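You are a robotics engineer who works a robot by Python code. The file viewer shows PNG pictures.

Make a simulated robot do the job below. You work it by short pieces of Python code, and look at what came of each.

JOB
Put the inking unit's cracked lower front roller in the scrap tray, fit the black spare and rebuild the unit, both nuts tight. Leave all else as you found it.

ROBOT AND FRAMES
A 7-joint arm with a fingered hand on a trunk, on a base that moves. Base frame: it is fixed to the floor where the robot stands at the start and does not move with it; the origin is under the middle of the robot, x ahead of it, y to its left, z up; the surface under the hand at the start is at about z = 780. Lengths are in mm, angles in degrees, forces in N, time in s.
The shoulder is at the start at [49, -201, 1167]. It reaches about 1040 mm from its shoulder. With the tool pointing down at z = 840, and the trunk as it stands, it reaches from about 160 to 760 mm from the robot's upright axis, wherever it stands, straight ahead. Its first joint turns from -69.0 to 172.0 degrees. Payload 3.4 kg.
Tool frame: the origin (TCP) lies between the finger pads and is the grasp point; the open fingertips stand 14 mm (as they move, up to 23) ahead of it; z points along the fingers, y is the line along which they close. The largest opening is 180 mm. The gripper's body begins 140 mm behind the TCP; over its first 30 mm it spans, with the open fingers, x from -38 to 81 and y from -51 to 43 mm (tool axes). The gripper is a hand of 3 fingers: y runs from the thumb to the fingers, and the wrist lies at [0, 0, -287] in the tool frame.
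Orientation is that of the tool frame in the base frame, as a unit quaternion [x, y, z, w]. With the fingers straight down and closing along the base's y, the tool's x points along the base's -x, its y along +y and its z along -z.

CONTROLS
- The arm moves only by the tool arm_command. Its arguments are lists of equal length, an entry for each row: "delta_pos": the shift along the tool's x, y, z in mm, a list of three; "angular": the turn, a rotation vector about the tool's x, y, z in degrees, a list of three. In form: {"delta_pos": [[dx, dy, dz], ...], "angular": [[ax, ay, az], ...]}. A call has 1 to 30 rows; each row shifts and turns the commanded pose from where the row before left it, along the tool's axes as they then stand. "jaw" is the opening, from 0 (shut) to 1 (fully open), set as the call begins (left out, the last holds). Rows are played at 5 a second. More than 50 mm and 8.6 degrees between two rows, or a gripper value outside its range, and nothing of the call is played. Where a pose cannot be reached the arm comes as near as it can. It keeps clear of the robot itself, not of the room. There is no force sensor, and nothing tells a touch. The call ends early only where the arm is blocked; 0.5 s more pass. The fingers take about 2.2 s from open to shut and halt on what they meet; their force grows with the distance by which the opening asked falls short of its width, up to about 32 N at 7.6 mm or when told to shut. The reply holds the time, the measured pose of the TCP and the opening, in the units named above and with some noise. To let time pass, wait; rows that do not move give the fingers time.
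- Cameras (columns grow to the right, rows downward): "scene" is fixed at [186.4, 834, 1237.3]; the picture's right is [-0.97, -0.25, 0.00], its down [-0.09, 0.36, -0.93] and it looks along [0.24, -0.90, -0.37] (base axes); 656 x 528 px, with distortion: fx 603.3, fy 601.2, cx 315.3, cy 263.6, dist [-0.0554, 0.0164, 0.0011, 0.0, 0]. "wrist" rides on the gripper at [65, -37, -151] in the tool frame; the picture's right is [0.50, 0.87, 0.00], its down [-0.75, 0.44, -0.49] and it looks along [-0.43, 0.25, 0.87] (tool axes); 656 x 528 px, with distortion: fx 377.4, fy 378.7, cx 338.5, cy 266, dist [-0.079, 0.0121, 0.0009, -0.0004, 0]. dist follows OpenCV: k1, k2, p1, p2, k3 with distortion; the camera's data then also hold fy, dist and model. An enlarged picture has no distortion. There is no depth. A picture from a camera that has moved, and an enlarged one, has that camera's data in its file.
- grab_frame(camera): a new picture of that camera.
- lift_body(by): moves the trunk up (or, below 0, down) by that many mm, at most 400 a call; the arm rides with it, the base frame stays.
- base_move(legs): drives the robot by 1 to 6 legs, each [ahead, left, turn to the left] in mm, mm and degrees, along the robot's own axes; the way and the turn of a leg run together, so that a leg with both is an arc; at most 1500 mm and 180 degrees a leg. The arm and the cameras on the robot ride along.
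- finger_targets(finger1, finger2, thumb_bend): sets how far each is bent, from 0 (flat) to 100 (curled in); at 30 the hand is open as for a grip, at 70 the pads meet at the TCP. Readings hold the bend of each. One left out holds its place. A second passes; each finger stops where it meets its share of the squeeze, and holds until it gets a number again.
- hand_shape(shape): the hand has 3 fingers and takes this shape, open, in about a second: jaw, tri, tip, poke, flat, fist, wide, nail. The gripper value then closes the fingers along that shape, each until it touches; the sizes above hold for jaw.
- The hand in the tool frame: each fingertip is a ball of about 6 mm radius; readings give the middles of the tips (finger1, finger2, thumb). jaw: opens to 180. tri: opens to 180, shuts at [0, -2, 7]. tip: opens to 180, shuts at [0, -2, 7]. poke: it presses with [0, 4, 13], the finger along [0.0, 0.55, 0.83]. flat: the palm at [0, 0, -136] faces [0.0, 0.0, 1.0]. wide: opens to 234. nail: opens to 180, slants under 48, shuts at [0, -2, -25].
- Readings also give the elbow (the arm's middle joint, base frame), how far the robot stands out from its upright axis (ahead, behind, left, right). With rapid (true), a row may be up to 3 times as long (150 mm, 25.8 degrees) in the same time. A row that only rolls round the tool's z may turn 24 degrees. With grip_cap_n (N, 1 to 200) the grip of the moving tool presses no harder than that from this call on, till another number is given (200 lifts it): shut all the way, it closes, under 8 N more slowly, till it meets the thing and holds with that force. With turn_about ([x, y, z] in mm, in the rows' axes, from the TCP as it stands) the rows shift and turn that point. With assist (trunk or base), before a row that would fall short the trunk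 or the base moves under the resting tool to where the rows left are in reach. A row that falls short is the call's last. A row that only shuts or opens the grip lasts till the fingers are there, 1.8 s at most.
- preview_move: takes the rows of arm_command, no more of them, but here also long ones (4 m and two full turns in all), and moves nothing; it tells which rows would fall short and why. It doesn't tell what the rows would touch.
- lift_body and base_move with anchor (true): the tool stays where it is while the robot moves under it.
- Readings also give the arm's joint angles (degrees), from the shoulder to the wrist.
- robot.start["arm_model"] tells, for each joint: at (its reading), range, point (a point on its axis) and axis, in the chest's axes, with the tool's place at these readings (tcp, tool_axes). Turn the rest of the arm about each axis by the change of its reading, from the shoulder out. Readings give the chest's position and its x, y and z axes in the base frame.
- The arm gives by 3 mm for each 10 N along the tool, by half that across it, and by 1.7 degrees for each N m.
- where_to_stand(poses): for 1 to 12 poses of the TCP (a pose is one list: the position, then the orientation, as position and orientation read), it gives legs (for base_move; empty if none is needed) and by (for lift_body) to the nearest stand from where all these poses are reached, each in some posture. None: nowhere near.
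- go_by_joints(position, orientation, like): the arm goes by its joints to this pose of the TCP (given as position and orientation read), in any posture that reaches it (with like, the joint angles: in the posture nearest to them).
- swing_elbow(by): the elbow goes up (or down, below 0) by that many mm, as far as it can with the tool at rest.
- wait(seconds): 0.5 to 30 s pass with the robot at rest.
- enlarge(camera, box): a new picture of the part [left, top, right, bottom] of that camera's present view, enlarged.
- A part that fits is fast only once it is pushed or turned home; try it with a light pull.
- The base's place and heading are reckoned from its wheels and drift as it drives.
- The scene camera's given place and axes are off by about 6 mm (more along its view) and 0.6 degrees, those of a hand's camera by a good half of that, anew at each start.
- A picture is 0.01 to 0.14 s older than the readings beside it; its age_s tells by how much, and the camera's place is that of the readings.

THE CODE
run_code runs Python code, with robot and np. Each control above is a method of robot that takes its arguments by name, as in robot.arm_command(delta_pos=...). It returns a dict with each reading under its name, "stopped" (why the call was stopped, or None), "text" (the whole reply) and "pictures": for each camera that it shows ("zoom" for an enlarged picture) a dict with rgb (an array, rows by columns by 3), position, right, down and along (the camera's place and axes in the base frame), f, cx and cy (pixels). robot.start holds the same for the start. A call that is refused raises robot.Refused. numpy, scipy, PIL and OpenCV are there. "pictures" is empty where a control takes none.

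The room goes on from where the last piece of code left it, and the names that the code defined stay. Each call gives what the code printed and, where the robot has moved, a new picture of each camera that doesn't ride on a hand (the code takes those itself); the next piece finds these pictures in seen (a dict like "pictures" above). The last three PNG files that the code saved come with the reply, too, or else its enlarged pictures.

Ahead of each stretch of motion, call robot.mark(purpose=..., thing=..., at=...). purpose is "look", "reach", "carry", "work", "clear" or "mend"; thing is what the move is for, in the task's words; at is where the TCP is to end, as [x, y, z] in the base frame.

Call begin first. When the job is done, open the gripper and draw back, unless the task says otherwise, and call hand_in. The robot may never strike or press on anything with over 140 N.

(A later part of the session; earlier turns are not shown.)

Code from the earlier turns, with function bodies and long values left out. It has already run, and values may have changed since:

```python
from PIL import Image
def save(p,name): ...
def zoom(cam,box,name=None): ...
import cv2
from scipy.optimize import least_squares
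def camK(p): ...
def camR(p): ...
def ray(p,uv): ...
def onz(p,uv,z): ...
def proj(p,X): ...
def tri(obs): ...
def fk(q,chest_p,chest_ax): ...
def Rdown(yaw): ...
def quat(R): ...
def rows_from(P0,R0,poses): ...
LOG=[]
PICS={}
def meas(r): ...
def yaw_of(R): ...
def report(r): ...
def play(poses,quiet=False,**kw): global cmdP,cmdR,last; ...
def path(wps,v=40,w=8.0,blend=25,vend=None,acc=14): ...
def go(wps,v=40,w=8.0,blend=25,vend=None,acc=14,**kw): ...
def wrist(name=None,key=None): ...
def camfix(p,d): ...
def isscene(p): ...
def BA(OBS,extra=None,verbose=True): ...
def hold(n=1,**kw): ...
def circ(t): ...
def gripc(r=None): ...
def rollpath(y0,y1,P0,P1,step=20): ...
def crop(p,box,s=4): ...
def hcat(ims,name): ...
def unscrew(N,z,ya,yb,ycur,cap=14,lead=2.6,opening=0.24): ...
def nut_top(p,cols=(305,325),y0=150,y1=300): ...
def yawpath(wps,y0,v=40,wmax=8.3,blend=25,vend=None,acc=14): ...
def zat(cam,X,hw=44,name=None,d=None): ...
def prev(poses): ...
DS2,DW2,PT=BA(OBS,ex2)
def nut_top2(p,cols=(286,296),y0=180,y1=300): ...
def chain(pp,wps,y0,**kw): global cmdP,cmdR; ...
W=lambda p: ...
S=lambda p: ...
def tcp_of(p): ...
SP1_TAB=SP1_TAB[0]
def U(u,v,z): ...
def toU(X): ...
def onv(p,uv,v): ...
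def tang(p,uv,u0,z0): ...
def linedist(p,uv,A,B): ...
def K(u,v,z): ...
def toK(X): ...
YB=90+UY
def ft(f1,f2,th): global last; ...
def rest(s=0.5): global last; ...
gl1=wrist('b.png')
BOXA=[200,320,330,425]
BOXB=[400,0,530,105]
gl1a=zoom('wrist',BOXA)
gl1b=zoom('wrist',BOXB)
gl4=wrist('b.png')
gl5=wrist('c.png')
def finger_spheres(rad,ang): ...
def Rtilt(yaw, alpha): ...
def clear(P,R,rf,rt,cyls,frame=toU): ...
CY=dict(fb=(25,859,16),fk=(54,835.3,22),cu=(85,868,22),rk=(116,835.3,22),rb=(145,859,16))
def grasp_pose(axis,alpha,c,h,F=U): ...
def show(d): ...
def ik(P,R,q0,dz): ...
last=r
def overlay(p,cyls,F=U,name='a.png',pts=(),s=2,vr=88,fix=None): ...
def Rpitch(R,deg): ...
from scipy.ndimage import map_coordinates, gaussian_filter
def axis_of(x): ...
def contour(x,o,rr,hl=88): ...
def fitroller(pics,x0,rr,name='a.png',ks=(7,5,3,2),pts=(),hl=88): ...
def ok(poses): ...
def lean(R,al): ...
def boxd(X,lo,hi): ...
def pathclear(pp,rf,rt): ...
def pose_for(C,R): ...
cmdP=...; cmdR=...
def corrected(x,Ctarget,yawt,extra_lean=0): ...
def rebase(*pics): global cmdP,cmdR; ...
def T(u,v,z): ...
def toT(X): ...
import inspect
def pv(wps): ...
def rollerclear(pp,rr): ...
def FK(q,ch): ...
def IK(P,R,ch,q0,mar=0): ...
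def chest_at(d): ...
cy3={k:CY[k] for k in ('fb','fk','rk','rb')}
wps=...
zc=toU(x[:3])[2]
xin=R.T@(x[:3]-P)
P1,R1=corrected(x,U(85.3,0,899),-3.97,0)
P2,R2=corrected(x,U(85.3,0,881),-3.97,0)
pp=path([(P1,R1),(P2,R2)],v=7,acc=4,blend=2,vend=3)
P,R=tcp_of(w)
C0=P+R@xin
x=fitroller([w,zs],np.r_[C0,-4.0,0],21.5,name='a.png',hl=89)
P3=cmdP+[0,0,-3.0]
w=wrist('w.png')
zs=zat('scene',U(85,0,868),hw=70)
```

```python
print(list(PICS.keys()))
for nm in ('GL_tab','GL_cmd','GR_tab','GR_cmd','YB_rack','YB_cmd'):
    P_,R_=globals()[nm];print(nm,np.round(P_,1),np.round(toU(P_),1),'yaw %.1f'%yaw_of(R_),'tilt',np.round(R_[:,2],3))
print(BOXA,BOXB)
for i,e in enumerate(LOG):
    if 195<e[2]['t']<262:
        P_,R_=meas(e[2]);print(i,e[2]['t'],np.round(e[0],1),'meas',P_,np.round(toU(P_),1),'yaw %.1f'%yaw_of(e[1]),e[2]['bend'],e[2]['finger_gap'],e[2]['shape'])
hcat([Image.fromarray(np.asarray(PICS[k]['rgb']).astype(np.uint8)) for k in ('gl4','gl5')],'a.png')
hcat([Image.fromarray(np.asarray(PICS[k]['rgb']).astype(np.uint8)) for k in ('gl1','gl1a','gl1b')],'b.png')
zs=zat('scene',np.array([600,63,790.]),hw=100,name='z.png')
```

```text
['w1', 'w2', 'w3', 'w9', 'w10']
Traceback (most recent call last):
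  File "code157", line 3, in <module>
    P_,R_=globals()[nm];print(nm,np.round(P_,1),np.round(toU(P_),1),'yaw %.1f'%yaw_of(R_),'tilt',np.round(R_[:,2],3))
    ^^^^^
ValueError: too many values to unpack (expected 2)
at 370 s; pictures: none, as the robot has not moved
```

```python
for nm in ('GL_tab','GL_cmd','GR_tab','GR_cmd','YB_rack','YB_cmd'):
    print(nm,globals()[nm])
print(BOXA,BOXB)
for i,e in enumerate(LOG):
    if 150<e[2]['t']<250:
        P_,R_=meas(e[2]);print(i,e[2]['t'],np.round(e[0],1),'meas',P_,np.round(toU(P_),1),'yaw %.1f'%yaw_of(e[1]),e[2]['bend'],e[2]['finger_gap'],e[2]['shape'])
I=lambda p:Image.fromarray(np.asarray(p['rgb']).astype(np.uint8))
hcat([I(gl4),I(gl5)],'a.png')
hcat([I(gl1),I(gl1a),I(gl1b)],'b.png')
zs=zat('scene',np.array([600,63,790.]),hw=100,name='z.png')
```

```text
GL_tab [640.   67.  792.5]
GL_cmd [462.1   2.8 902.6]
GR_tab [ 392. -480.  792.]
GR_cmd [ 445.4 -225.3  903. ]
YB_rack [495.6 267.4 833.8]
YB_cmd [ 375.5 -106.2  912.3]
[200, 320, 330, 425] [400, 0, 530, 105]
60 151.2 [470.6  90.6 804.3] meas [468.9  90.9 804.8] [ 86.5 202.1 804.8] yaw 141.0 [61.0, 61.0, 61.0] 42.3 jaw
61 154.4 [ 360.1 -104.1  913. ] meas [ 360.8 -103.3  914.2] [ -7.9   0.9 914.2] yaw 86.0 [57.0, 57.0, 57.0] 59.4 jaw
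62 156.2 [ 360.1 -104.1  913. ] meas [ 360.4 -103.5  914.2] [ -8.3   0.6 914.2] yaw 86.0 [66.0, 66.0, 60.0] 30.2 jaw
63 157.4 [ 360.1 -104.1  927. ] meas [ 360.8 -103.1  930.2] [ -7.9   1.1 930.2] yaw 86.0 [72.0, 71.0, 64.0] 17.7 jaw
64 159.9 [ 362.2 -105.3  912.3] meas [ 361.1 -104.4  915.2] [ -7.5  -0.2 915.2] yaw 86.0 [58.0, 58.0, 58.0] 54.9 jaw
65 161.6 [ 362.2 -105.3  912.3] meas [ 360.8 -104.6  915.4] [ -7.8  -0.4 915.4] yaw 86.0 [65.0, 64.0, 62.0] 28.7 jaw
66 163.4 [ 362.2 -105.3  912.3] meas [ 361.2 -104.6  915.2] [ -7.4  -0.4 915.2] yaw 86.0 [71.0, 69.0, 61.0] 23.8 jaw
67 164.6 [ 362.2 -105.3  926.3] meas [ 360.9 -104.6  927. ] [ -7.7  -0.4 927. ] yaw 86.0 [71.0, 70.0, 61.0] 24.9 jaw
68 165.7 [ 362.2 -105.3  912.3] meas [ 361.2 -105.2  917.3] [ -7.3  -1.  917.3] yaw 86.0 [71.0, 70.0, 61.0] 24.9 jaw
69 169.4 [ 375.5 -106.2  912.3] meas [ 375.9 -105.8  914.8] [  7.4  -0.6 914.8] yaw 86.0 [45.0, 45.0, 45.0] 112.2 jaw
70 173.5 [ 375.5 -106.2  926.3] meas [ 375.2 -105.8  929.3] [  6.7  -0.6 929.3] yaw 86.0 [52.0, 52.0, 66.0] 37.7 fingers
71 178.4 [495.6 267.4 848. ] meas [493.  267.4 849.5] [ 98.3 379.8 849.5] yaw 86.0 [52.0, 52.0, 66.0] 37.4 fingers
72 179.3 [495.6 267.4 835. ] meas [493.4 268.3 836.3] [ 98.7 380.7 836.3] yaw 86.0 [52.0, 52.0, 66.0] 37.4 fingers
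73 179.7 [495.6 267.4 833.8] meas [493.6 267.9 836.1] [ 98.9 380.4 836.1] yaw 86.0 [52.0, 52.0, 66.0] 37.4 fingers
74 181.8 [495.6 267.4 863.8] meas [494.5 267.  867.5] [ 99.9 379.5 867.5] yaw 86.0 [46.0, 46.0, 56.0] 69.2 fingers
75 186.3 [461.3   3.1 904. ] meas [459.6   3.6 907.7] [ 83.3 114.3 907.7] yaw 176.0 [49.0, 49.0, 48.0] 96.0 jaw
76 186.8 [462.1   2.8 902.6] meas [460.2   2.3 904.8] [ 84.  113.1 904.8] yaw 176.0 [49.0, 49.0, 48.0] 96.0 jaw
77 190.2 [462.1   2.8 916.6] meas [462.    4.3 920.1] [ 85.6 115.2 920.1] yaw 176.0 [56.0, 56.0, 67.0] 28.6 fingers
78 191.8 [462.1   2.8 958.6] meas [462.6   4.4 961.5] [ 86.2 115.3 961.5] yaw 176.0 [55.0, 55.0, 67.0] 29.1 fingers
79 194.8 [640.  67. 806.] meas [641.5  65.7 808.8] [260.4 188.9 808.8] yaw 176.0 [56.0, 56.0, 67.0] 28.6 fingers
80 195.9 [640.   67.  792.5] meas [641.8  67.4 795.5] [260.6 190.6 795.5] yaw 176.0 [56.0, 56.0, 67.0] 28.8 fingers
81 198.2 [640.   67.  824.5] meas [637.2  69.1 826.4] [255.9 192.  826.4] yaw 176.0 [51.0, 51.0, 61.0] 52.5 fingers
82 204.2 [ 445.4 -225.3  903. ] meas [ 443.9 -227.9  906.3] [  83.6 -117.7  906.3] yaw -4.0 [49.0, 49.0, 49.0] 97.5 jaw
83 207.7 [ 445.4 -225.3  917. ] meas [ 444.2 -225.4  919.6] [  83.8 -115.2  919.6] yaw -4.0 [54.0, 58.0, 67.0] 32.1 fingers
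84 212.4 [ 392. -480.  806.] meas [ 391.6 -481.4  808.9] [  49.  -374.2  808.9] yaw 86.0 [54.0, 58.0, 67.0] 32.2 fingers
85 213.5 [ 392. -480.  792.] meas [ 391.3 -479.9  795. ] [  48.6 -372.7  795. ] yaw 86.0 [54.0, 58.0, 67.0] 32.2 fingers
86 215.8 [ 390. -480.  812.] meas [ 388.9 -478.   814.4] [  46.1 -371.   814.4] yaw 86.0 [50.0, 50.0, 61.0] 52.8 fingers
87 220.5 [ 440.5 -109.7  901.6] meas [ 441.5 -109.4  900.9] [ 73.1   0.4 900.9] yaw 86.0 [54.0, 54.0, 54.0] 73.2 jaw
88 221.7 [ 439.7 -109.6  877.4] meas [ 438.7 -109.7  879.9] [ 70.3  -0.1 879.9] yaw 86.0 [54.0, 54.0, 54.0] 73.2 jaw
89 225.2 [ 439.7 -109.6  889.4] meas [ 440.7 -108.7  896. ] [ 72.2   1.  896. ] yaw 86.0 [68.0, 67.0, 62.0] 17.9 fingers
90 228.2 [ 442.  -110.8  873. ] meas [ 443.2 -110.1  875.4] [ 74.8  -0.2 875.4] yaw 86.0 [54.0, 54.0, 54.0] 71.8 jaw
91 228.8 [ 440.8 -110.7  870.8] meas [ 440.9 -109.5  873.5] [ 72.5   0.2 873.5] yaw 86.0 [54.0, 54.0, 54.0] 71.8 jaw
92 232.1 [ 440.8 -110.7  882.8] meas [ 440.7 -109.7  882.3] [ 72.3   0.  882.3] yaw 86.0 [61.0, 61.0, 58.0] 41.8 fingers
93 233.3 [ 440.8 -110.7  899.8] meas [ 440.6 -110.4  901.7] [ 72.2  -0.7 901.7] yaw 86.0 [60.0, 60.0, 63.0] 31.2 fingers
94 236.5 [ 447.9 -111.2  866.3] meas [ 447.  -111.6  871.8] [ 78.7  -1.5 871.8] yaw 86.0 [49.0, 49.0, 57.0] 64.6 fingers
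95 240.1 [ 448.7 -111.3  884.3] meas [ 449.9 -110.9  885. ] [ 81.5  -0.6 885. ] yaw 86.0 [56.0, 53.0, 63.0] 43.1 fingers
96 242.5 [ 450.8 -111.4  870.7] meas [ 451.6 -110.3  872.8] [ 83.2   0.2 872.8] yaw 86.0 [47.0, 47.0, 59.0] 63.9 fingers
97 243.7 [ 450.8 -111.4  870.7] meas [ 451.4 -110.1  872.7] [ 83.    0.3 872.7] yaw 86.0 [50.0, 51.0, 60.0] 65.8 jaw
98 247.5 [ 450.8 -111.4  884.7] meas [ 450.4 -109.5  885. ] [ 81.9   0.9 885. ] yaw 86.0 [63.0, 65.0, 60.0] 44.7 jaw
99 249.0 [ 450.8 -111.4  899.7] meas [ 451.5 -110.9  901.2] [ 83.1  -0.4 901.2] yaw 86.0 [66.0, 67.0, 60.0] 41.5 jaw
at 370 s; pictures: a.png, b.png, z.png
```

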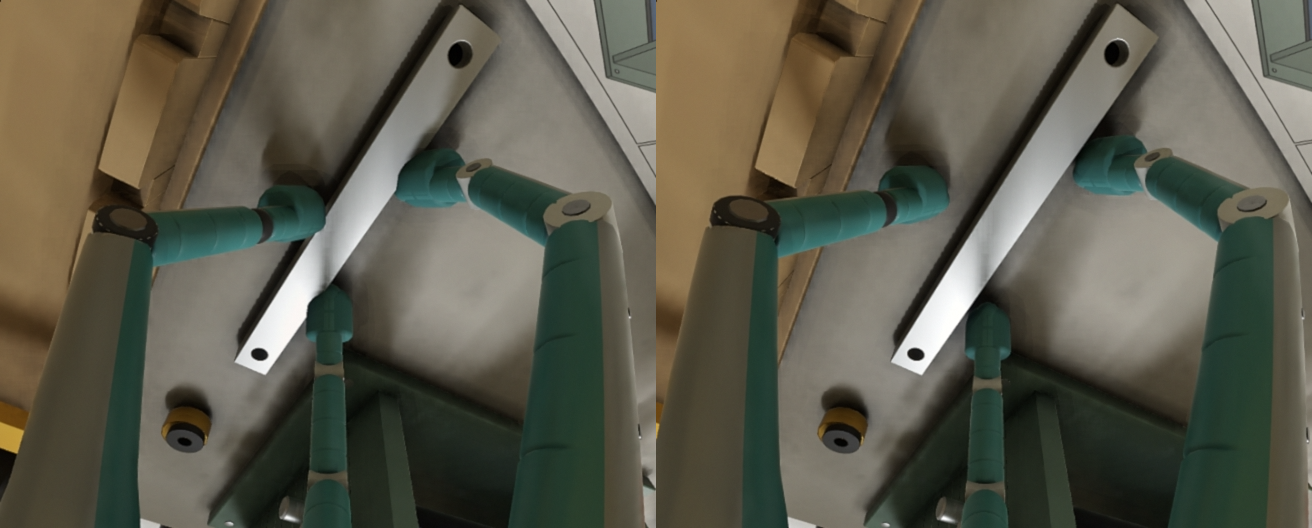

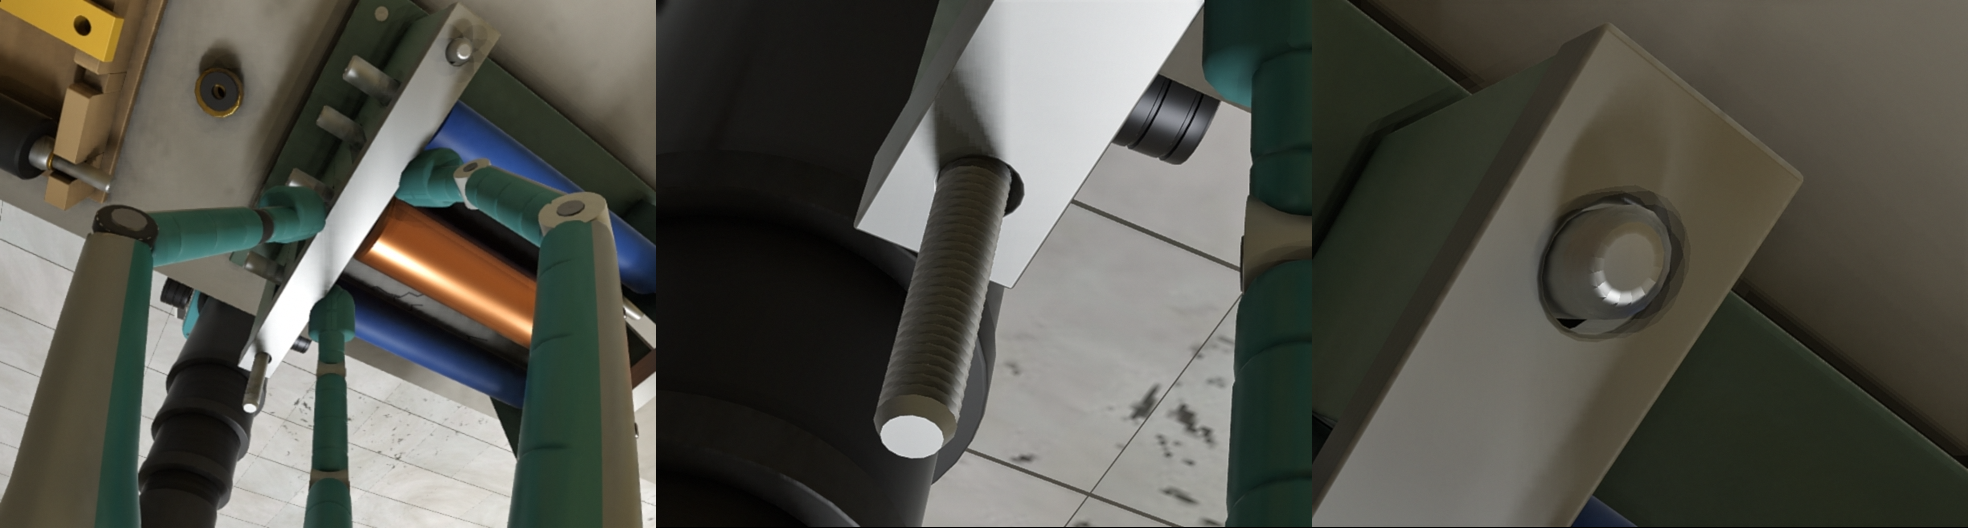

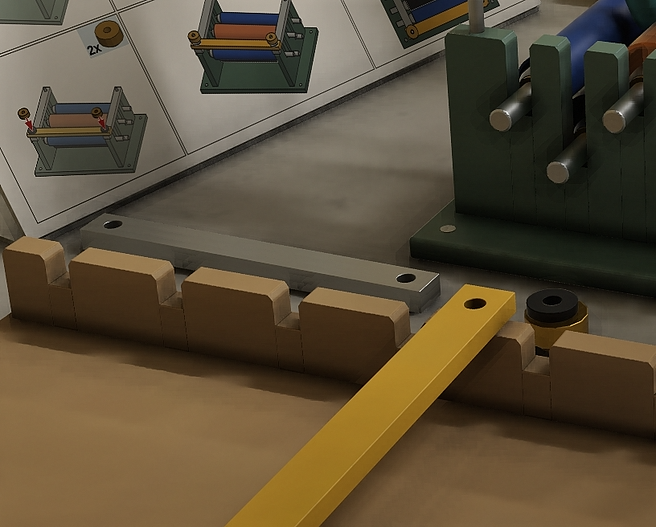

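```python
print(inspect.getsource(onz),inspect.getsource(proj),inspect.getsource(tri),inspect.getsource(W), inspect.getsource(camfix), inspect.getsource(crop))
print(PT)
def rimfit(p,X0,rad,normal=(0,0,1),ks=(3,2,1.2),name=None,free='xy',arc=None,cam=None):
    """fit a circle of radius rad (in plane with given normal through X0) to edges"""
    q=cam or (S if isscene(p) else W)(p);im=gaussian_filter(np.sqrt(np.asarray(p['rgb']).astype(float)),(0.9,0.9,0))
    n=np.array(normal,float);e1=np.cross([0,1,0],n);e1/=np.linalg.norm(e1);e2=np.cross(n,e1)
    th=np.linspace(0,2*np.pi,48,endpoint=False);D=np.cos(th)[:,None]*e1+np.sin(th)[:,None]*e2;X=np.array(X0,float)
    for k in ks:
        s=np.linspace(-k,k,41);Pp=X+D[:,None,:]*(rad+s)[None,:,None];uv=proj(q,Pp.reshape(-1,3)).reshape(48,41,2)
        A=np.stack([map_coordinates(im[:,:,c],[uv[...,1],uv[...,0]],order=1,mode='nearest') for c in range(3)],-1)
        g=np.linalg.norm(np.gradient(A,axis=1),axis=-1)*np.exp(-0.5*(s/k/0.9)**2);j=g.argmax(1);wt=g.max(1);wt=np.minimum(wt/np.median(wt),1)
        M=X+D*(rad+s[j])[:,None]
        f=lambda y:wt*(np.linalg.norm(M-(X+y[0]*e1+y[1]*e2),axis=1)-rad-y[2])
        r_=least_squares(lambda y:np.r_[f(y),y[2]*1.0],[0,0,0],loss='cauchy',f_scale=0.25);X=X+r_.x[0]*e1+r_.x[1]*e2
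    if name:
        I_=np.ascontiguousarray(np.asarray(p['rgb']).astype(np.uint8)).copy()
        for u_ in proj(q,X+D*rad): cv2.circle(I_,tuple(int(round(c*16)) for c in u_),14,(255,0,255),-1,cv2.LINE_AA,4)
        rimfit.im=Image.fromarray(I_)
    return X,r_.x[2],np.median(np.abs(r_.fun))
for nm,p,z,uvs in (('gl5',gl5,792.3,((260,354),(460,52))),('gl4',gl4,792.3,((260,354),(460,54))),('gl1',gl1,903.3,((262,356),(460,53)))):
    P_,R_=tcp_of(p);H=[]
    for uv in uvs:
        X0=onz(W(p),uv,z);X,dr,res=rimfit(p,X0,5.2);H.append(X)
        print(nm,np.round(X,1),'tool',np.round(R_.T@(X-P_),1),round(dr,2),round(res,2))
    print('   len %.1f'%np.linalg.norm(H[1]-H[0]),'ang %.2f'%np.degrees(np.arctan2(*(H[1]-H[0])[[1,0]])),'tcp',np.round(P_,1))
```

```text
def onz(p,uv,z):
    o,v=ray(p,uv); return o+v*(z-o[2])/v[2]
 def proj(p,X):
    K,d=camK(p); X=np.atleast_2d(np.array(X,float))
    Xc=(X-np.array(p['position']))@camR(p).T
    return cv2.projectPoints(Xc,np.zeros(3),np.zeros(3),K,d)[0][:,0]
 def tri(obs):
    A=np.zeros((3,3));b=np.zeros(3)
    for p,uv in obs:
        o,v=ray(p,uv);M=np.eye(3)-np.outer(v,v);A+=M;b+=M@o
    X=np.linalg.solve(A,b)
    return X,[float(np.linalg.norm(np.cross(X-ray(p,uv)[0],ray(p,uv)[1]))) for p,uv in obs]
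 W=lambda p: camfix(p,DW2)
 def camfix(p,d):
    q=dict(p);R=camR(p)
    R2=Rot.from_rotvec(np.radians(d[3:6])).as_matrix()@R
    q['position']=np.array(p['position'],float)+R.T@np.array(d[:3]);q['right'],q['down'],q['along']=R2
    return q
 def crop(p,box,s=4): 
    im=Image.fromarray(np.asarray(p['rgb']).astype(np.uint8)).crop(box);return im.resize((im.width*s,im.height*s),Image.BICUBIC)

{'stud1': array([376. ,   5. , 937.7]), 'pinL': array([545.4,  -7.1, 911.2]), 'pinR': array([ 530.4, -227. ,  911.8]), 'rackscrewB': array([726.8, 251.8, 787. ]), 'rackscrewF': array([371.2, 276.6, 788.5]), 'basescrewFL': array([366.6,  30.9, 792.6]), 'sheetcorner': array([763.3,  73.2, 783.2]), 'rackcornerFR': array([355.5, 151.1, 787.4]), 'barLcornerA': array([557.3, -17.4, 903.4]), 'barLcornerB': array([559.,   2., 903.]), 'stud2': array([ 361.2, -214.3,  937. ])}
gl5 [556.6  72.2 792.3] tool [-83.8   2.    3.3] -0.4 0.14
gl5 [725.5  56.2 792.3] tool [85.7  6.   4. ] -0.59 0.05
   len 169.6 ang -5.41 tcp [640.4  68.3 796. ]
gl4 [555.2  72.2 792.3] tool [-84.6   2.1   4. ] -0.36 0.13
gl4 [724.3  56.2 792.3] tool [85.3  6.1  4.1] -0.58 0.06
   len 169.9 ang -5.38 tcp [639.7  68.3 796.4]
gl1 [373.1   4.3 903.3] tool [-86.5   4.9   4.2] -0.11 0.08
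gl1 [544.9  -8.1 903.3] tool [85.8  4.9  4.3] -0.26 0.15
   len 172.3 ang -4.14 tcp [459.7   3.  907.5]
at 370 s; pictures: none, as the robot has not moved
```

```python
yb_=174.6;Cb=np.array([641.0,64.2,792.3]);Pt=Cb-Rdown(yb_)@np.array([0,4.0,3.5]);print(Pt)
robot.mark(purpose='reach',thing='near grey bar',at=Pt.tolist())
pp=path([(cmdP+[0,0,28],cmdR),(U(110,30,962),Rdown(105)),(U(200,135,962),Rdown(150)),(np.r_[Pt[:2]-[3,3],905],Rdown(172)),(np.r_[Pt[:2],836],Rdown(yb_))],v=40,w=8.3,acc=10,blend=20)
print(len(pp),pathclear(pp,54,29));assert ok(pp+[(Pt-[0,0,3],Rdown(yb_))])
play(pp+[pp[-1]])
w=wrist('w.png');P,R=tcp_of(w);H=[];ims=[]
for X0 in ([556.6,72.2,792.3],[725.5,56.2,792.3]):
    X,dr,res=rimfit(w,X0,4.8,ks=(4,3,2,1.2),name=1);H.append(X);ims.append(rimfit.im);print(np.round(X,1),'tool',np.round(R.T@(X-P),1),round(dr,2),round(res,2))
print(np.linalg.norm(H[1]-H[0]),P,np.degrees(np.arctan2(*(H[1]-H[0])[[1,0]])));hcat(ims,'a.png')
```

```text
[641.4  68.2 795.8]
17 (np.float64(20.8), 'pinL', 11)
t 373.4 P [642.7  71.7 837.9] err [1.3 3.5 1.9] rerr [-0.35, -0.1, 0.24] yaw 174.8 gap 57.6 bend [49.0, 49.0, 60.0] stopped None
   tips [[46.3, 26.8, 7.1], [-46.9, 26.8, 7.9], [-0.2, -29.1, 7.0]] q [88.5, 2.2, -110.1, 46.9, -78.6, 73.2, -41.3]
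[556.7  73.7 792.3] tool [-84.6   7.5  45. ] -0.22 0.08
[724.9  57.8 792.3] tool [84.4  7.8 45.3] -0.28 0.09
168.94000891162048 [641.6  73.6 837.4] -5.411504869596973
at 373 s; pictures: scene, w.png, a.png
```

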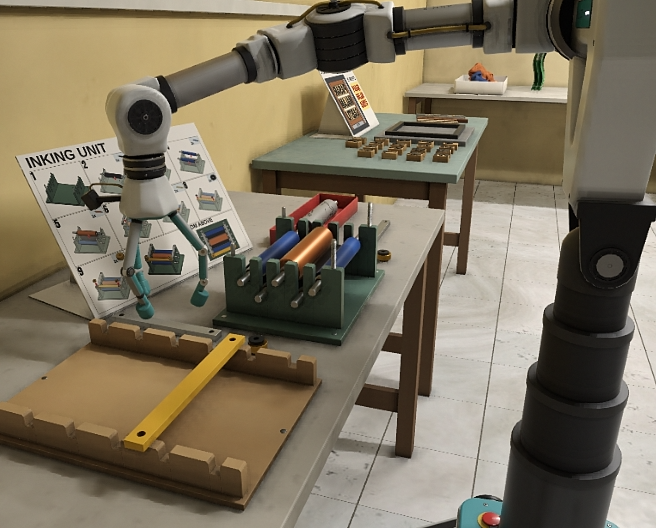

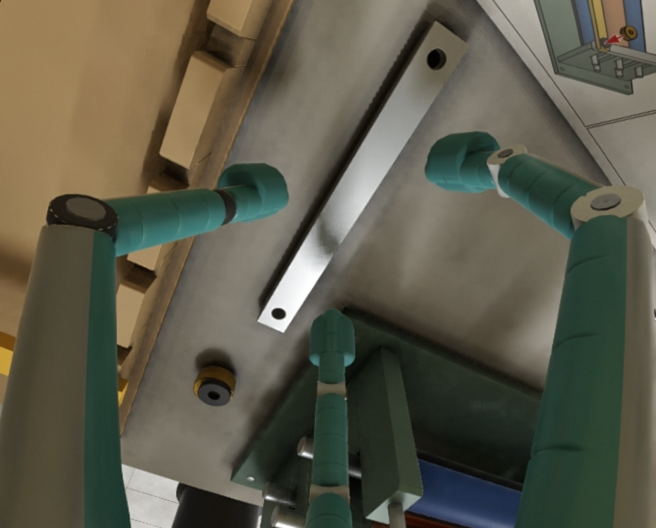

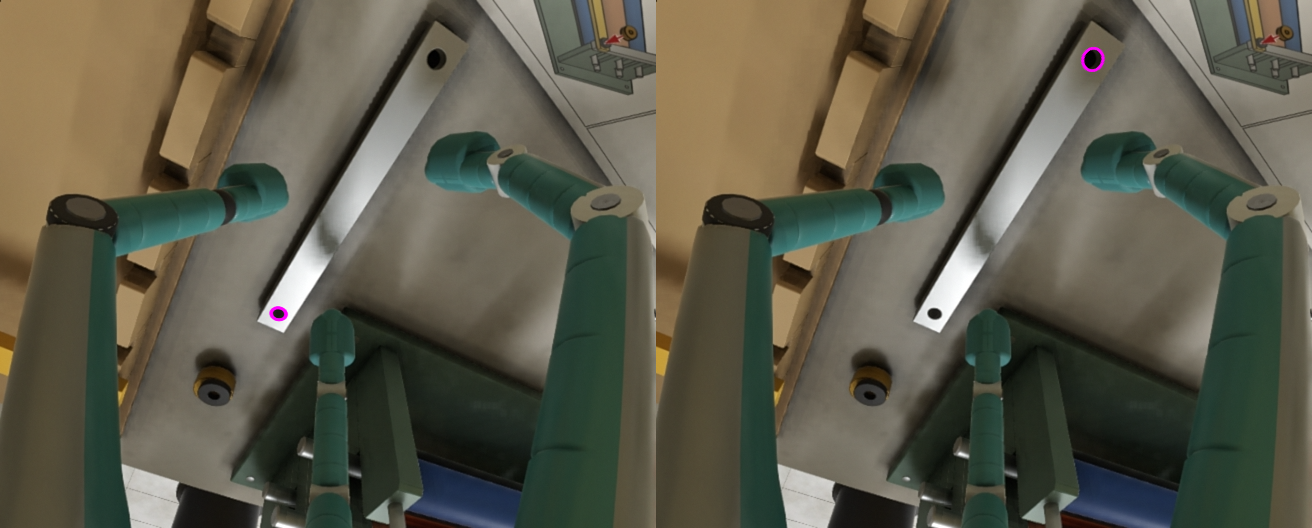

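```python
def holes(p,z,guess,rad=4.9,ks=(3,2,1.2),name='a.png'):
    P,R=tcp_of(p);H=[];ims=[]
    for X0 in guess:
        X,dr,res=rimfit(p,np.r_[X0[:2],z],rad,ks=ks,name=1);H.append(X);ims.append(rimfit.im);print(np.round(X,1),'U',np.round(toU(X),1),'tool',np.round(R.T@(X-P),1),round(dr,2),round(res,2))
    print('  len %.1f'%np.linalg.norm(H[1]-H[0]),'ang %.2f'%np.degrees(np.arctan2(*(H[1]-H[0])[[1,0]])),'tcp',np.round(P,1))
    if name: hcat(ims,name)
    return H
Pg=cmdP+cmdR@np.array([0,3.8,41.8])
pp=path([(Pg+[0,0,20],cmdR),(Pg,cmdR)],v=16,vend=4,acc=8,blend=8);assert ok(pp)
play(pp+[pp[-1]],grip_cap_n=20)
w=wrist('w.png');H=holes(w,792.3,H)
```

```text
t 374.8 P [640.5  68.3 795.2] err [-0.5  3.9  1. ] rerr [-0.34, 0.02, 0.24] yaw 174.8 gap 57.2 bend [49.0, 49.0, 60.0] stopped None
   tips [[46.3, 26.8, 7.1], [-47.2, 27.1, 6.8], [-0.2, -29.1, 7.0]] q [84.7, 1.5, -111.0, 44.2, -79.8, 70.3, -42.5]
[554.9  73.2 792.3] U [173.6 190.4 792.3] tool [-83.7   4.1   3.1] -0.22 0.06
[724.2  57.3 792.3] U [343.6 186.3 792.3] tool [86.3  4.4  3.3] -0.35 0.06
  len 170.0 ang -5.36 tcp [638.7  69.6 795.4]
at 375 s; pictures: scene, w.png, a.png
```

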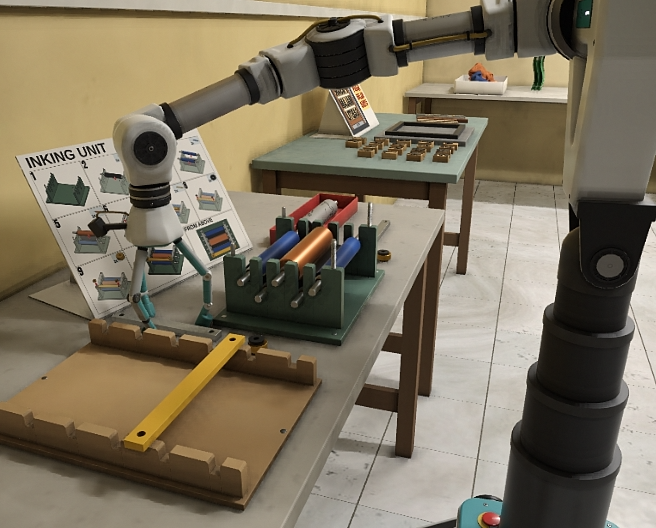

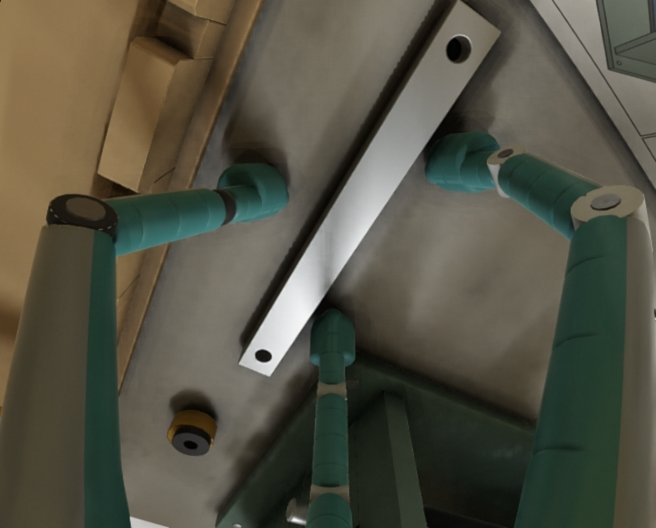

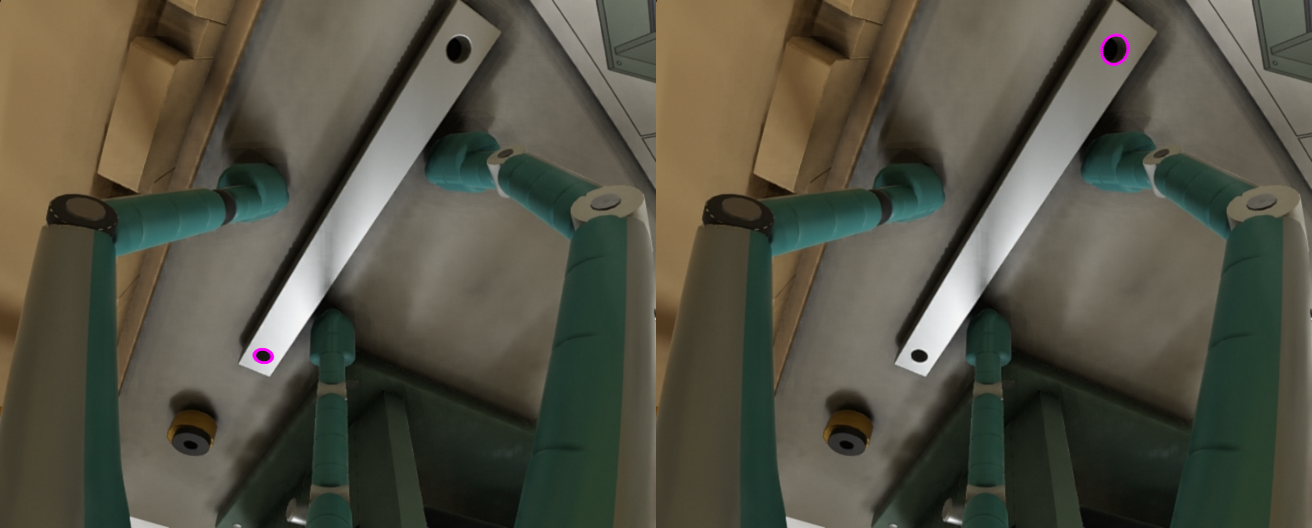

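```python
ft(56.5,56.5,78);rest(1.0)
w0=wrist('w.png');H=holes(w0,792.3,H,name=None)
robot.mark(purpose='carry',thing='near grey bar',at=U(84,115,906).tolist())
pp=path([(cmdP+[0,0,40],cmdR)],v=16,acc=6,vend=10);assert ok(pp)
play(pp+[pp[-1]])
w=wrist('w.png');P,R=tcp_of(w);P0,R0=tcp_of(w0)
G=[P+R@(R0.T@(h-P0)) for h in H];H2=holes(w,np.mean([g[2] for g in G]),G)
```

```text
t 376.1 P [640.8  68.  795.5] err [-0.2  3.6  1.3] rerr [-0.24, -0.22, 0.24] yaw 174.8 gap 33.0 bend [57.0, 58.0, 65.0] stopped None
   tips [[29.6, 17.7, 6.8], [-29.9, 16.2, 6.6], [0.5, -19.2, 7.9]] q [84.8, 1.6, -111.0, 44.5, -79.9, 70.2, -42.4]
t 377.1 P [640.7  68.  795.5] err [-0.3  3.6  1.3] rerr [-0.24, -0.22, 0.24] yaw 174.8 gap 35.6 bend [56.0, 59.0, 65.0] stopped None
   tips [[33.2, 19.0, 7.2], [-28.3, 16.0, 6.7], [0.5, -19.2, 7.9]] q [84.8, 1.6, -111.0, 44.5, -79.9, 70.2, -42.4]
[551.8  73.5 792.3] U [170.4 190.5 792.3] tool [-88.7   4.1   2.1] -0.02 0.12
[726.5  60.4 792.3] U [345.6 189.5 792.3] tool [86.4  0.9  2.8] -0.38 0.05
  len 175.1 ang -4.30 tcp [640.5  69.4 794.8]
t 378.2 P [637.8  65.8 834.2] err [-3.2  1.4  0. ] rerr [-0.35, -0.21, 0.24] yaw 174.8 gap 36.7 bend [56.0, 58.0, 65.0] stopped None
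   tips [[33.2, 19.0, 7.2], [-29.5, 14.7, 7.1], [-0.3, -20.0, 7.9]] q [88.4, 3.4, -110.0, 48.8, -79.4, 72.7, -40.4]
[551.6  71.4 831.7] U [170.4 188.3 831.7] tool [-86.    4.9   2.2] 0.15 0.21
[722.4  59.5 831.7] U [341.5 188.3 831.7] tool [85.2  0.8  2.8] -0.07 0.13
  len 171.2 ang -3.98 tcp [637.6  68.2 834.1]
at 378 s; pictures: scene, w.png, a.png
```

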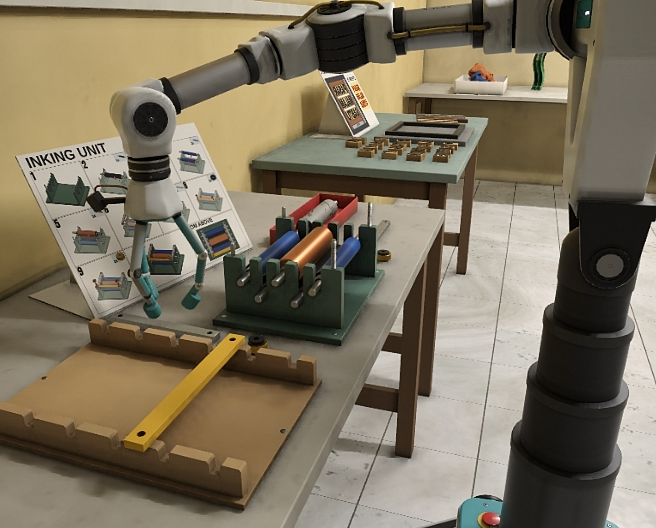

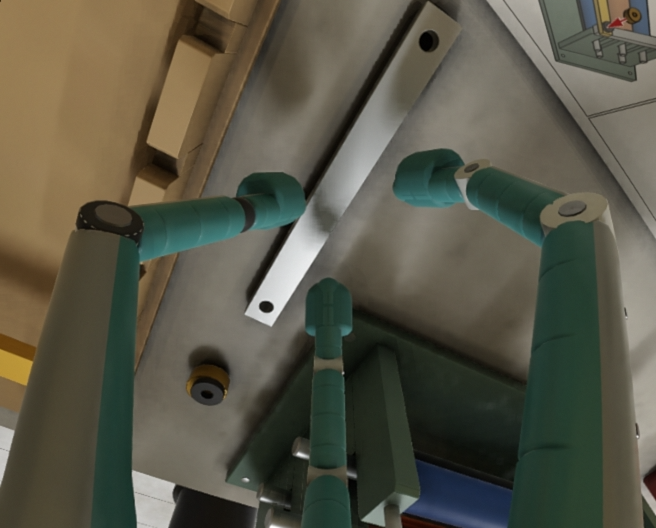

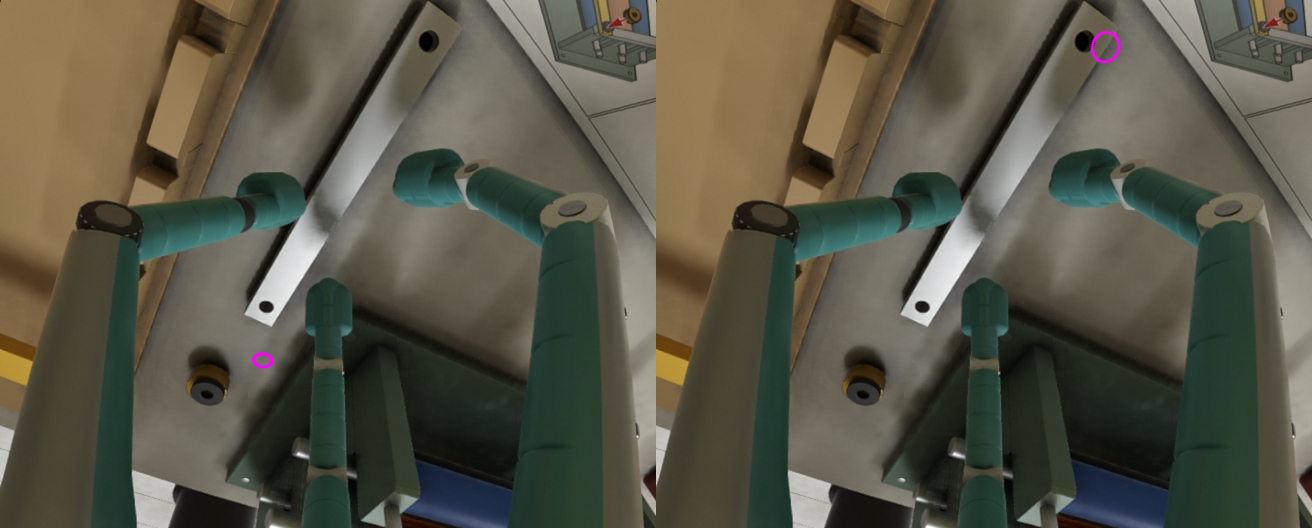

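```python
save(w0,'w.png')
H=holes(w,792.3,[onz(W(w),(266,307),792.3),onz(W(w),(429,41),792.3)])
for rad in (54,40,29,19,11):
    X_,q_=finger_spheres(rad,-90);print(rad,'lowest tool z',(X_[:,2]+q_).max().round(1))
hcat([crop(w0,(230,120,490,360),3),crop(gl4,(230,120,490,360),3)],'b.png')
```

```text
[557.3  77.7 792.3] U [175.6 195.1 792.3] tool [-81.   -2.3  41.5] -0.24 0.11
[725.7  59.9 792.3] U [344.9 188.9 792.3] tool [88.3 -0.2 42.2] -0.37 0.08
  len 169.4 ang -6.05 tcp [637.6  68.2 834.1]
54 lowest tool z 17.9
40 lowest tool z 19.4
29 lowest tool z 20.5
19 lowest tool z 21.4
11 lowest tool z 22.1
at 378 s; pictures: w.png, a.png, b.png
```

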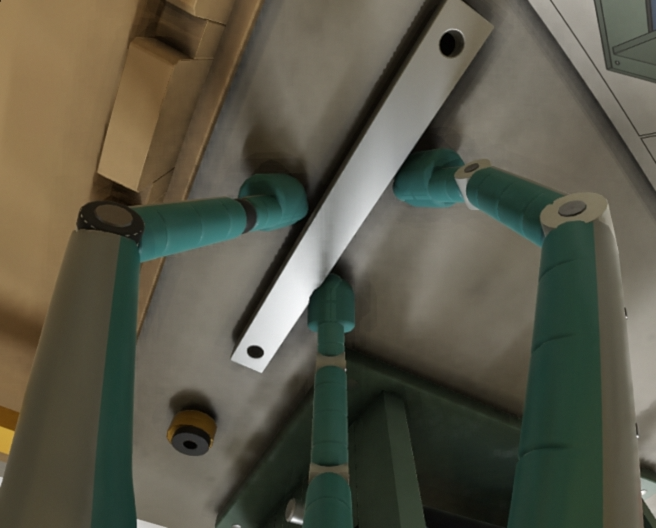

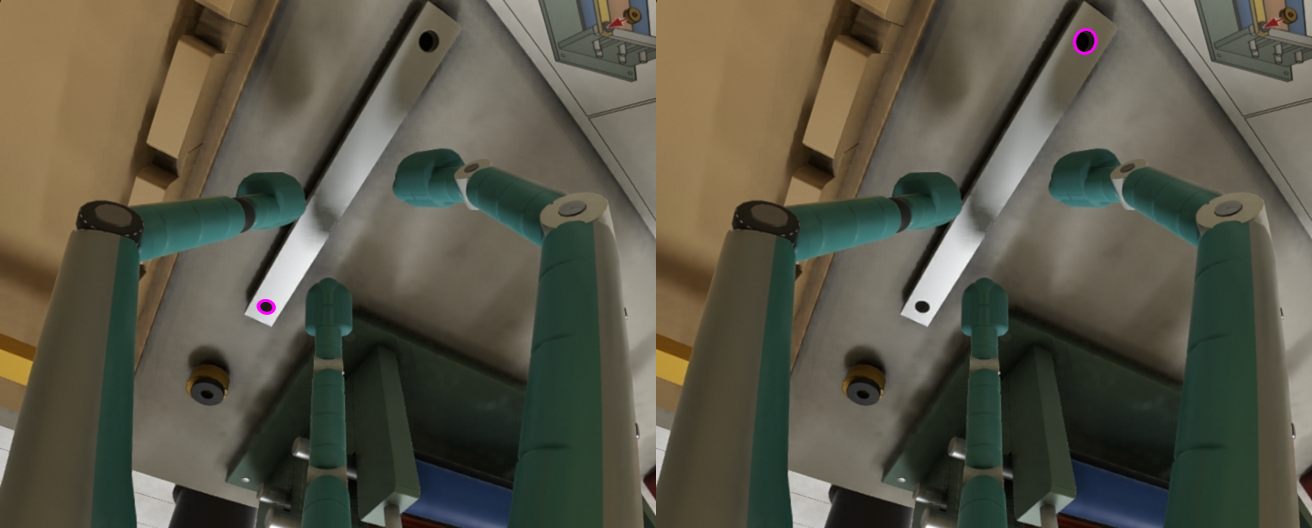

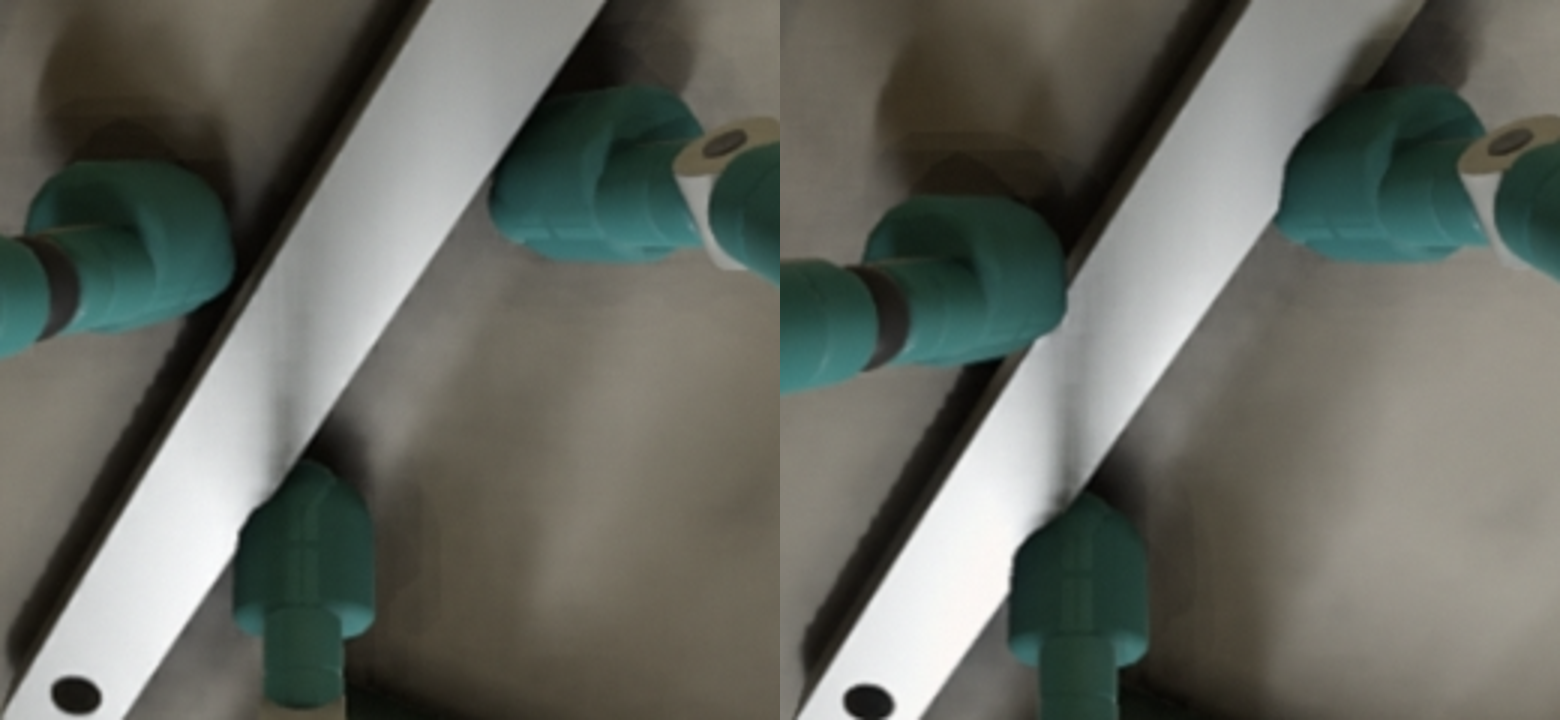

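```python
Pg=cmdP+cmdR@np.array([3.2,-5.2,37.0]);Rg=Rdown(yb_-0.7)
robot.mark(purpose='mend',thing='near grey bar',at=Pg.tolist())
ft(50,50,65)
pp=path([(Pg+[0,0,18],Rg),(Pg,Rg)],v=16,vend=4,acc=8,blend=8);assert ok(pp)
play(pp+[pp[-1]])
w=wrist('w.png');H=holes(w,792.3,H)
```

```text
t 379.1 P [638.1  65.8 834.5] err [-2.9  1.4  0.3] rerr [-0.35, -0.1, 0.24] yaw 174.8 gap 46.8 bend [50.0, 50.0, 65.0] stopped None
   tips [[44.9, 24.9, 7.9], [-44.9, 25.8, 6.5], [-0.1, -18.2, 7.0]] q [88.4, 3.3, -109.9, 48.7, -79.3, 72.8, -40.5]
t 380.7 P [640.7  73.  807.3] err [-4.   3.7 10.1] rerr [0.57, -0.14, 0.6] yaw 174.5 gap 45.7 bend [50.0, 50.0, 66.0] stopped None
   tips [[44.9, 24.9, 7.9], [-44.9, 25.8, 6.5], [-0.3, -15.5, 7.1]] q [85.1, 1.3, -110.1, 43.8, -79.6, 70.9, -42.4]
[560.2  79.3 792.3] U [178.4 196.8 792.3] tool [-81.    4.2  13.8] -0.1 0.13
[726.9  58.4 792.3] U [346.1 187.5 792.3] tool [86.9  7.9 14.5] 0.1 0.27
  len 168.0 ang -7.13 tcp [641.1  75.1 806.5]
at 381 s; pictures: scene, w.png, a.png
```

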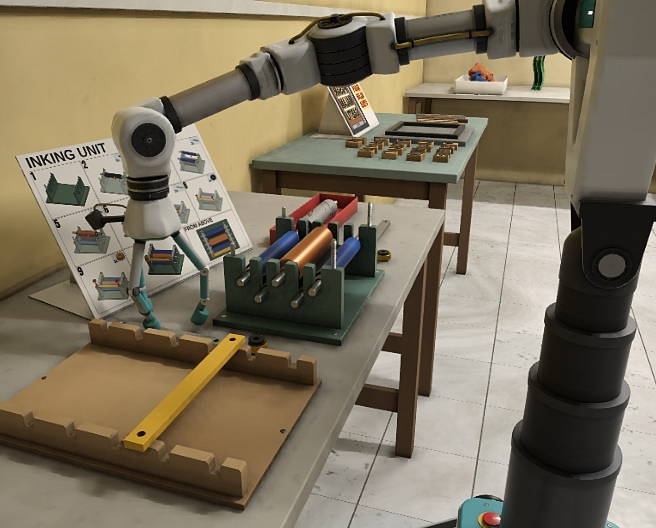

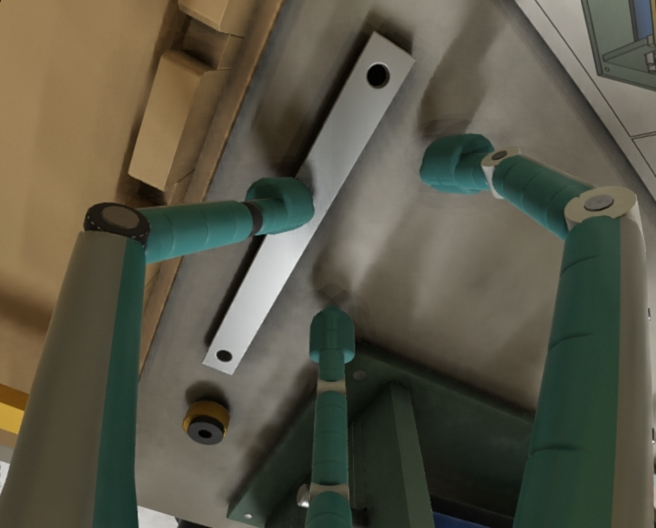

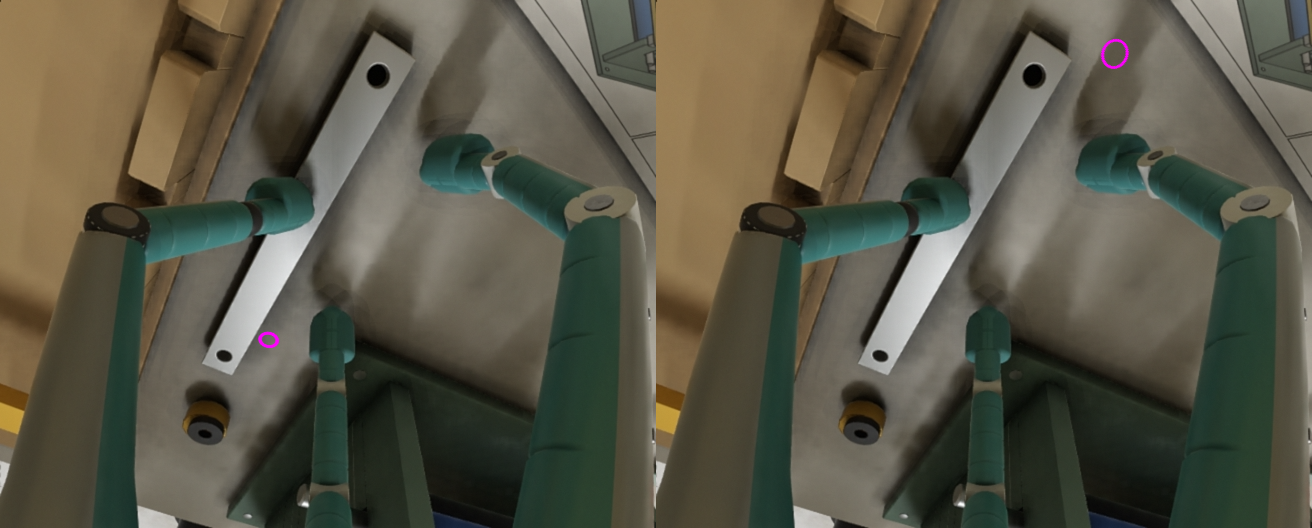

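```python
w=wrist();H=holes(w,792.3,[onz(W(w),(225,356),792.3),onz(W(w),(378,75),792.3)],name=None)
zs=zat('scene',np.array([620,80,795.]),hw=80,name='z.png')
zoom('wrist',[180,20,500,400],'b.png');print(last['text'][:300])
```

```text
[537.5  99.2 792.3] U [154.4 215.1 792.3] tool [-105.5  -13.2   13.8] -0.25 0.07
[705.9  83.6 792.3] U [323.5 211.2 792.3] tool [ 63.5 -15.   14.6] -0.36 0.06
  len 169.1 ang -5.30 tcp [641.1  75.1 806.5]
t: 380.7
position: [640.7, 73.0, 807.3]
orientation: [0.999, -0.048, 0.001, -0.005]
finger_gap: 45.7
shape: fingers
bend: [50.0, 50.0, 66.0]
fingertips: [[44.9, 24.9, 7.9], [-44.9, 25.8, 6.5], [-0.3, -15.5, 7.1]]
joint angles: [85.1, 1.3, -110.1, 43.8, -79.6, 70.9, -42.4]
elbow: [408.5, -182.2, 1199
at 381 s; pictures: z.png, b.png
```

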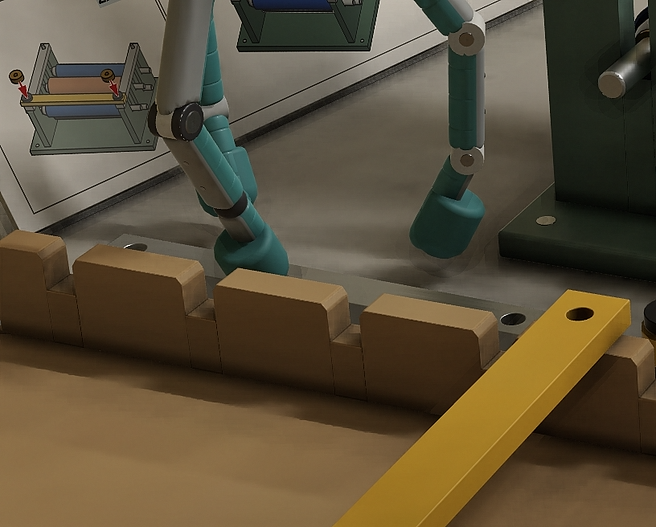

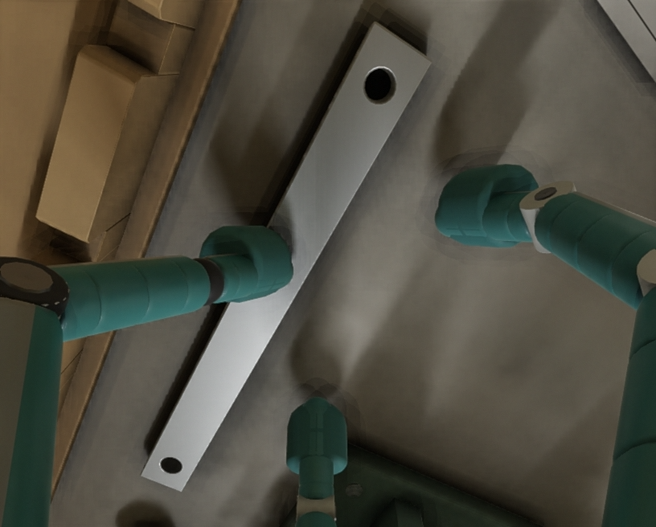

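```python
q=W(w)
for uv,z in (((268,0),788),((141,365),788),((222,68),824.5),((176,52),824.5),((163,187),824.5),((129,173),824.5)):
    print(uv,np.round(toK(onz(q,uv,z)),1))
pts=[K(u,v,z) for u in (130,170,190,230,250) for v,z in ((-118,824.5),(-102,824.5),(-118,788),(-126,788))]
overlay(w,[],name='a.png',pts=pts+[SP1_TAB])
Cb=(H[0]+H[1])/2
def handpts(P,R,rf,rt):
    S_=[finger_spheres(rf,30),finger_spheres(rf,150),finger_spheres(rt,-90)]
    return [(s[0]@R.T+P,s[1]) for s in S_]
for yaw in (174.7,-5.3):
    for rf,rt in ((48,18),(34,11)):
        R_=Rdown(yaw);P_=Cb-R_@np.array([0,3.5,4.7]);o=[]
        for X,r_ in handpts(P_,R_,rf,rt):
            Xk=np.array([toK(x_) for x_ in X]);Xu=np.array([toU(x_) for x_ in X])
            o.append((round((boxd(Xk,(-30,-118,780),(330,-102,824.5))-r_).min(),1),round((boxd(Xk,(-35,-126,780),(335,126,788))-r_).min(),1),round((boxd(Xu,(-13,102,780),(183,118,891))-r_).min(),1)))
        print(yaw,rf,rt,[tuple(map(float,a)) for a in o])
```

```text
(268, 0) [ 323.5 -117.7  788. ]
(141, 365) [ 112.9 -121.6  788. ]
(222, 68) [ 297.8 -119.6  824.5]
(176, 52) [ 295.5 -104.6  824.5]
(163, 187) [ 249.9 -114.   824.5]
(129, 173) [ 249.1 -101.   824.5]
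174.7 48 18 [(61.0, 53.0, 112.0), (59.0, 51.0, 51.5), (-8.5, -3.0, 122.9)]
174.7 34 11 [(53.7, 45.7, 107.1), (52.2, 44.2, 54.8), (-4.6, 1.1, 116.4)]
-5.3 48 18 [(8.9, 3.9, 107.9), (11.1, 5.9, 140.8), (64.2, 56.2, 53.4)]
-5.3 34 11 [(13.9, 10.0, 102.4), (16.0, 11.6, 131.3), (57.2, 49.2, 57.2)]
at 381 s; pictures: a.png
```

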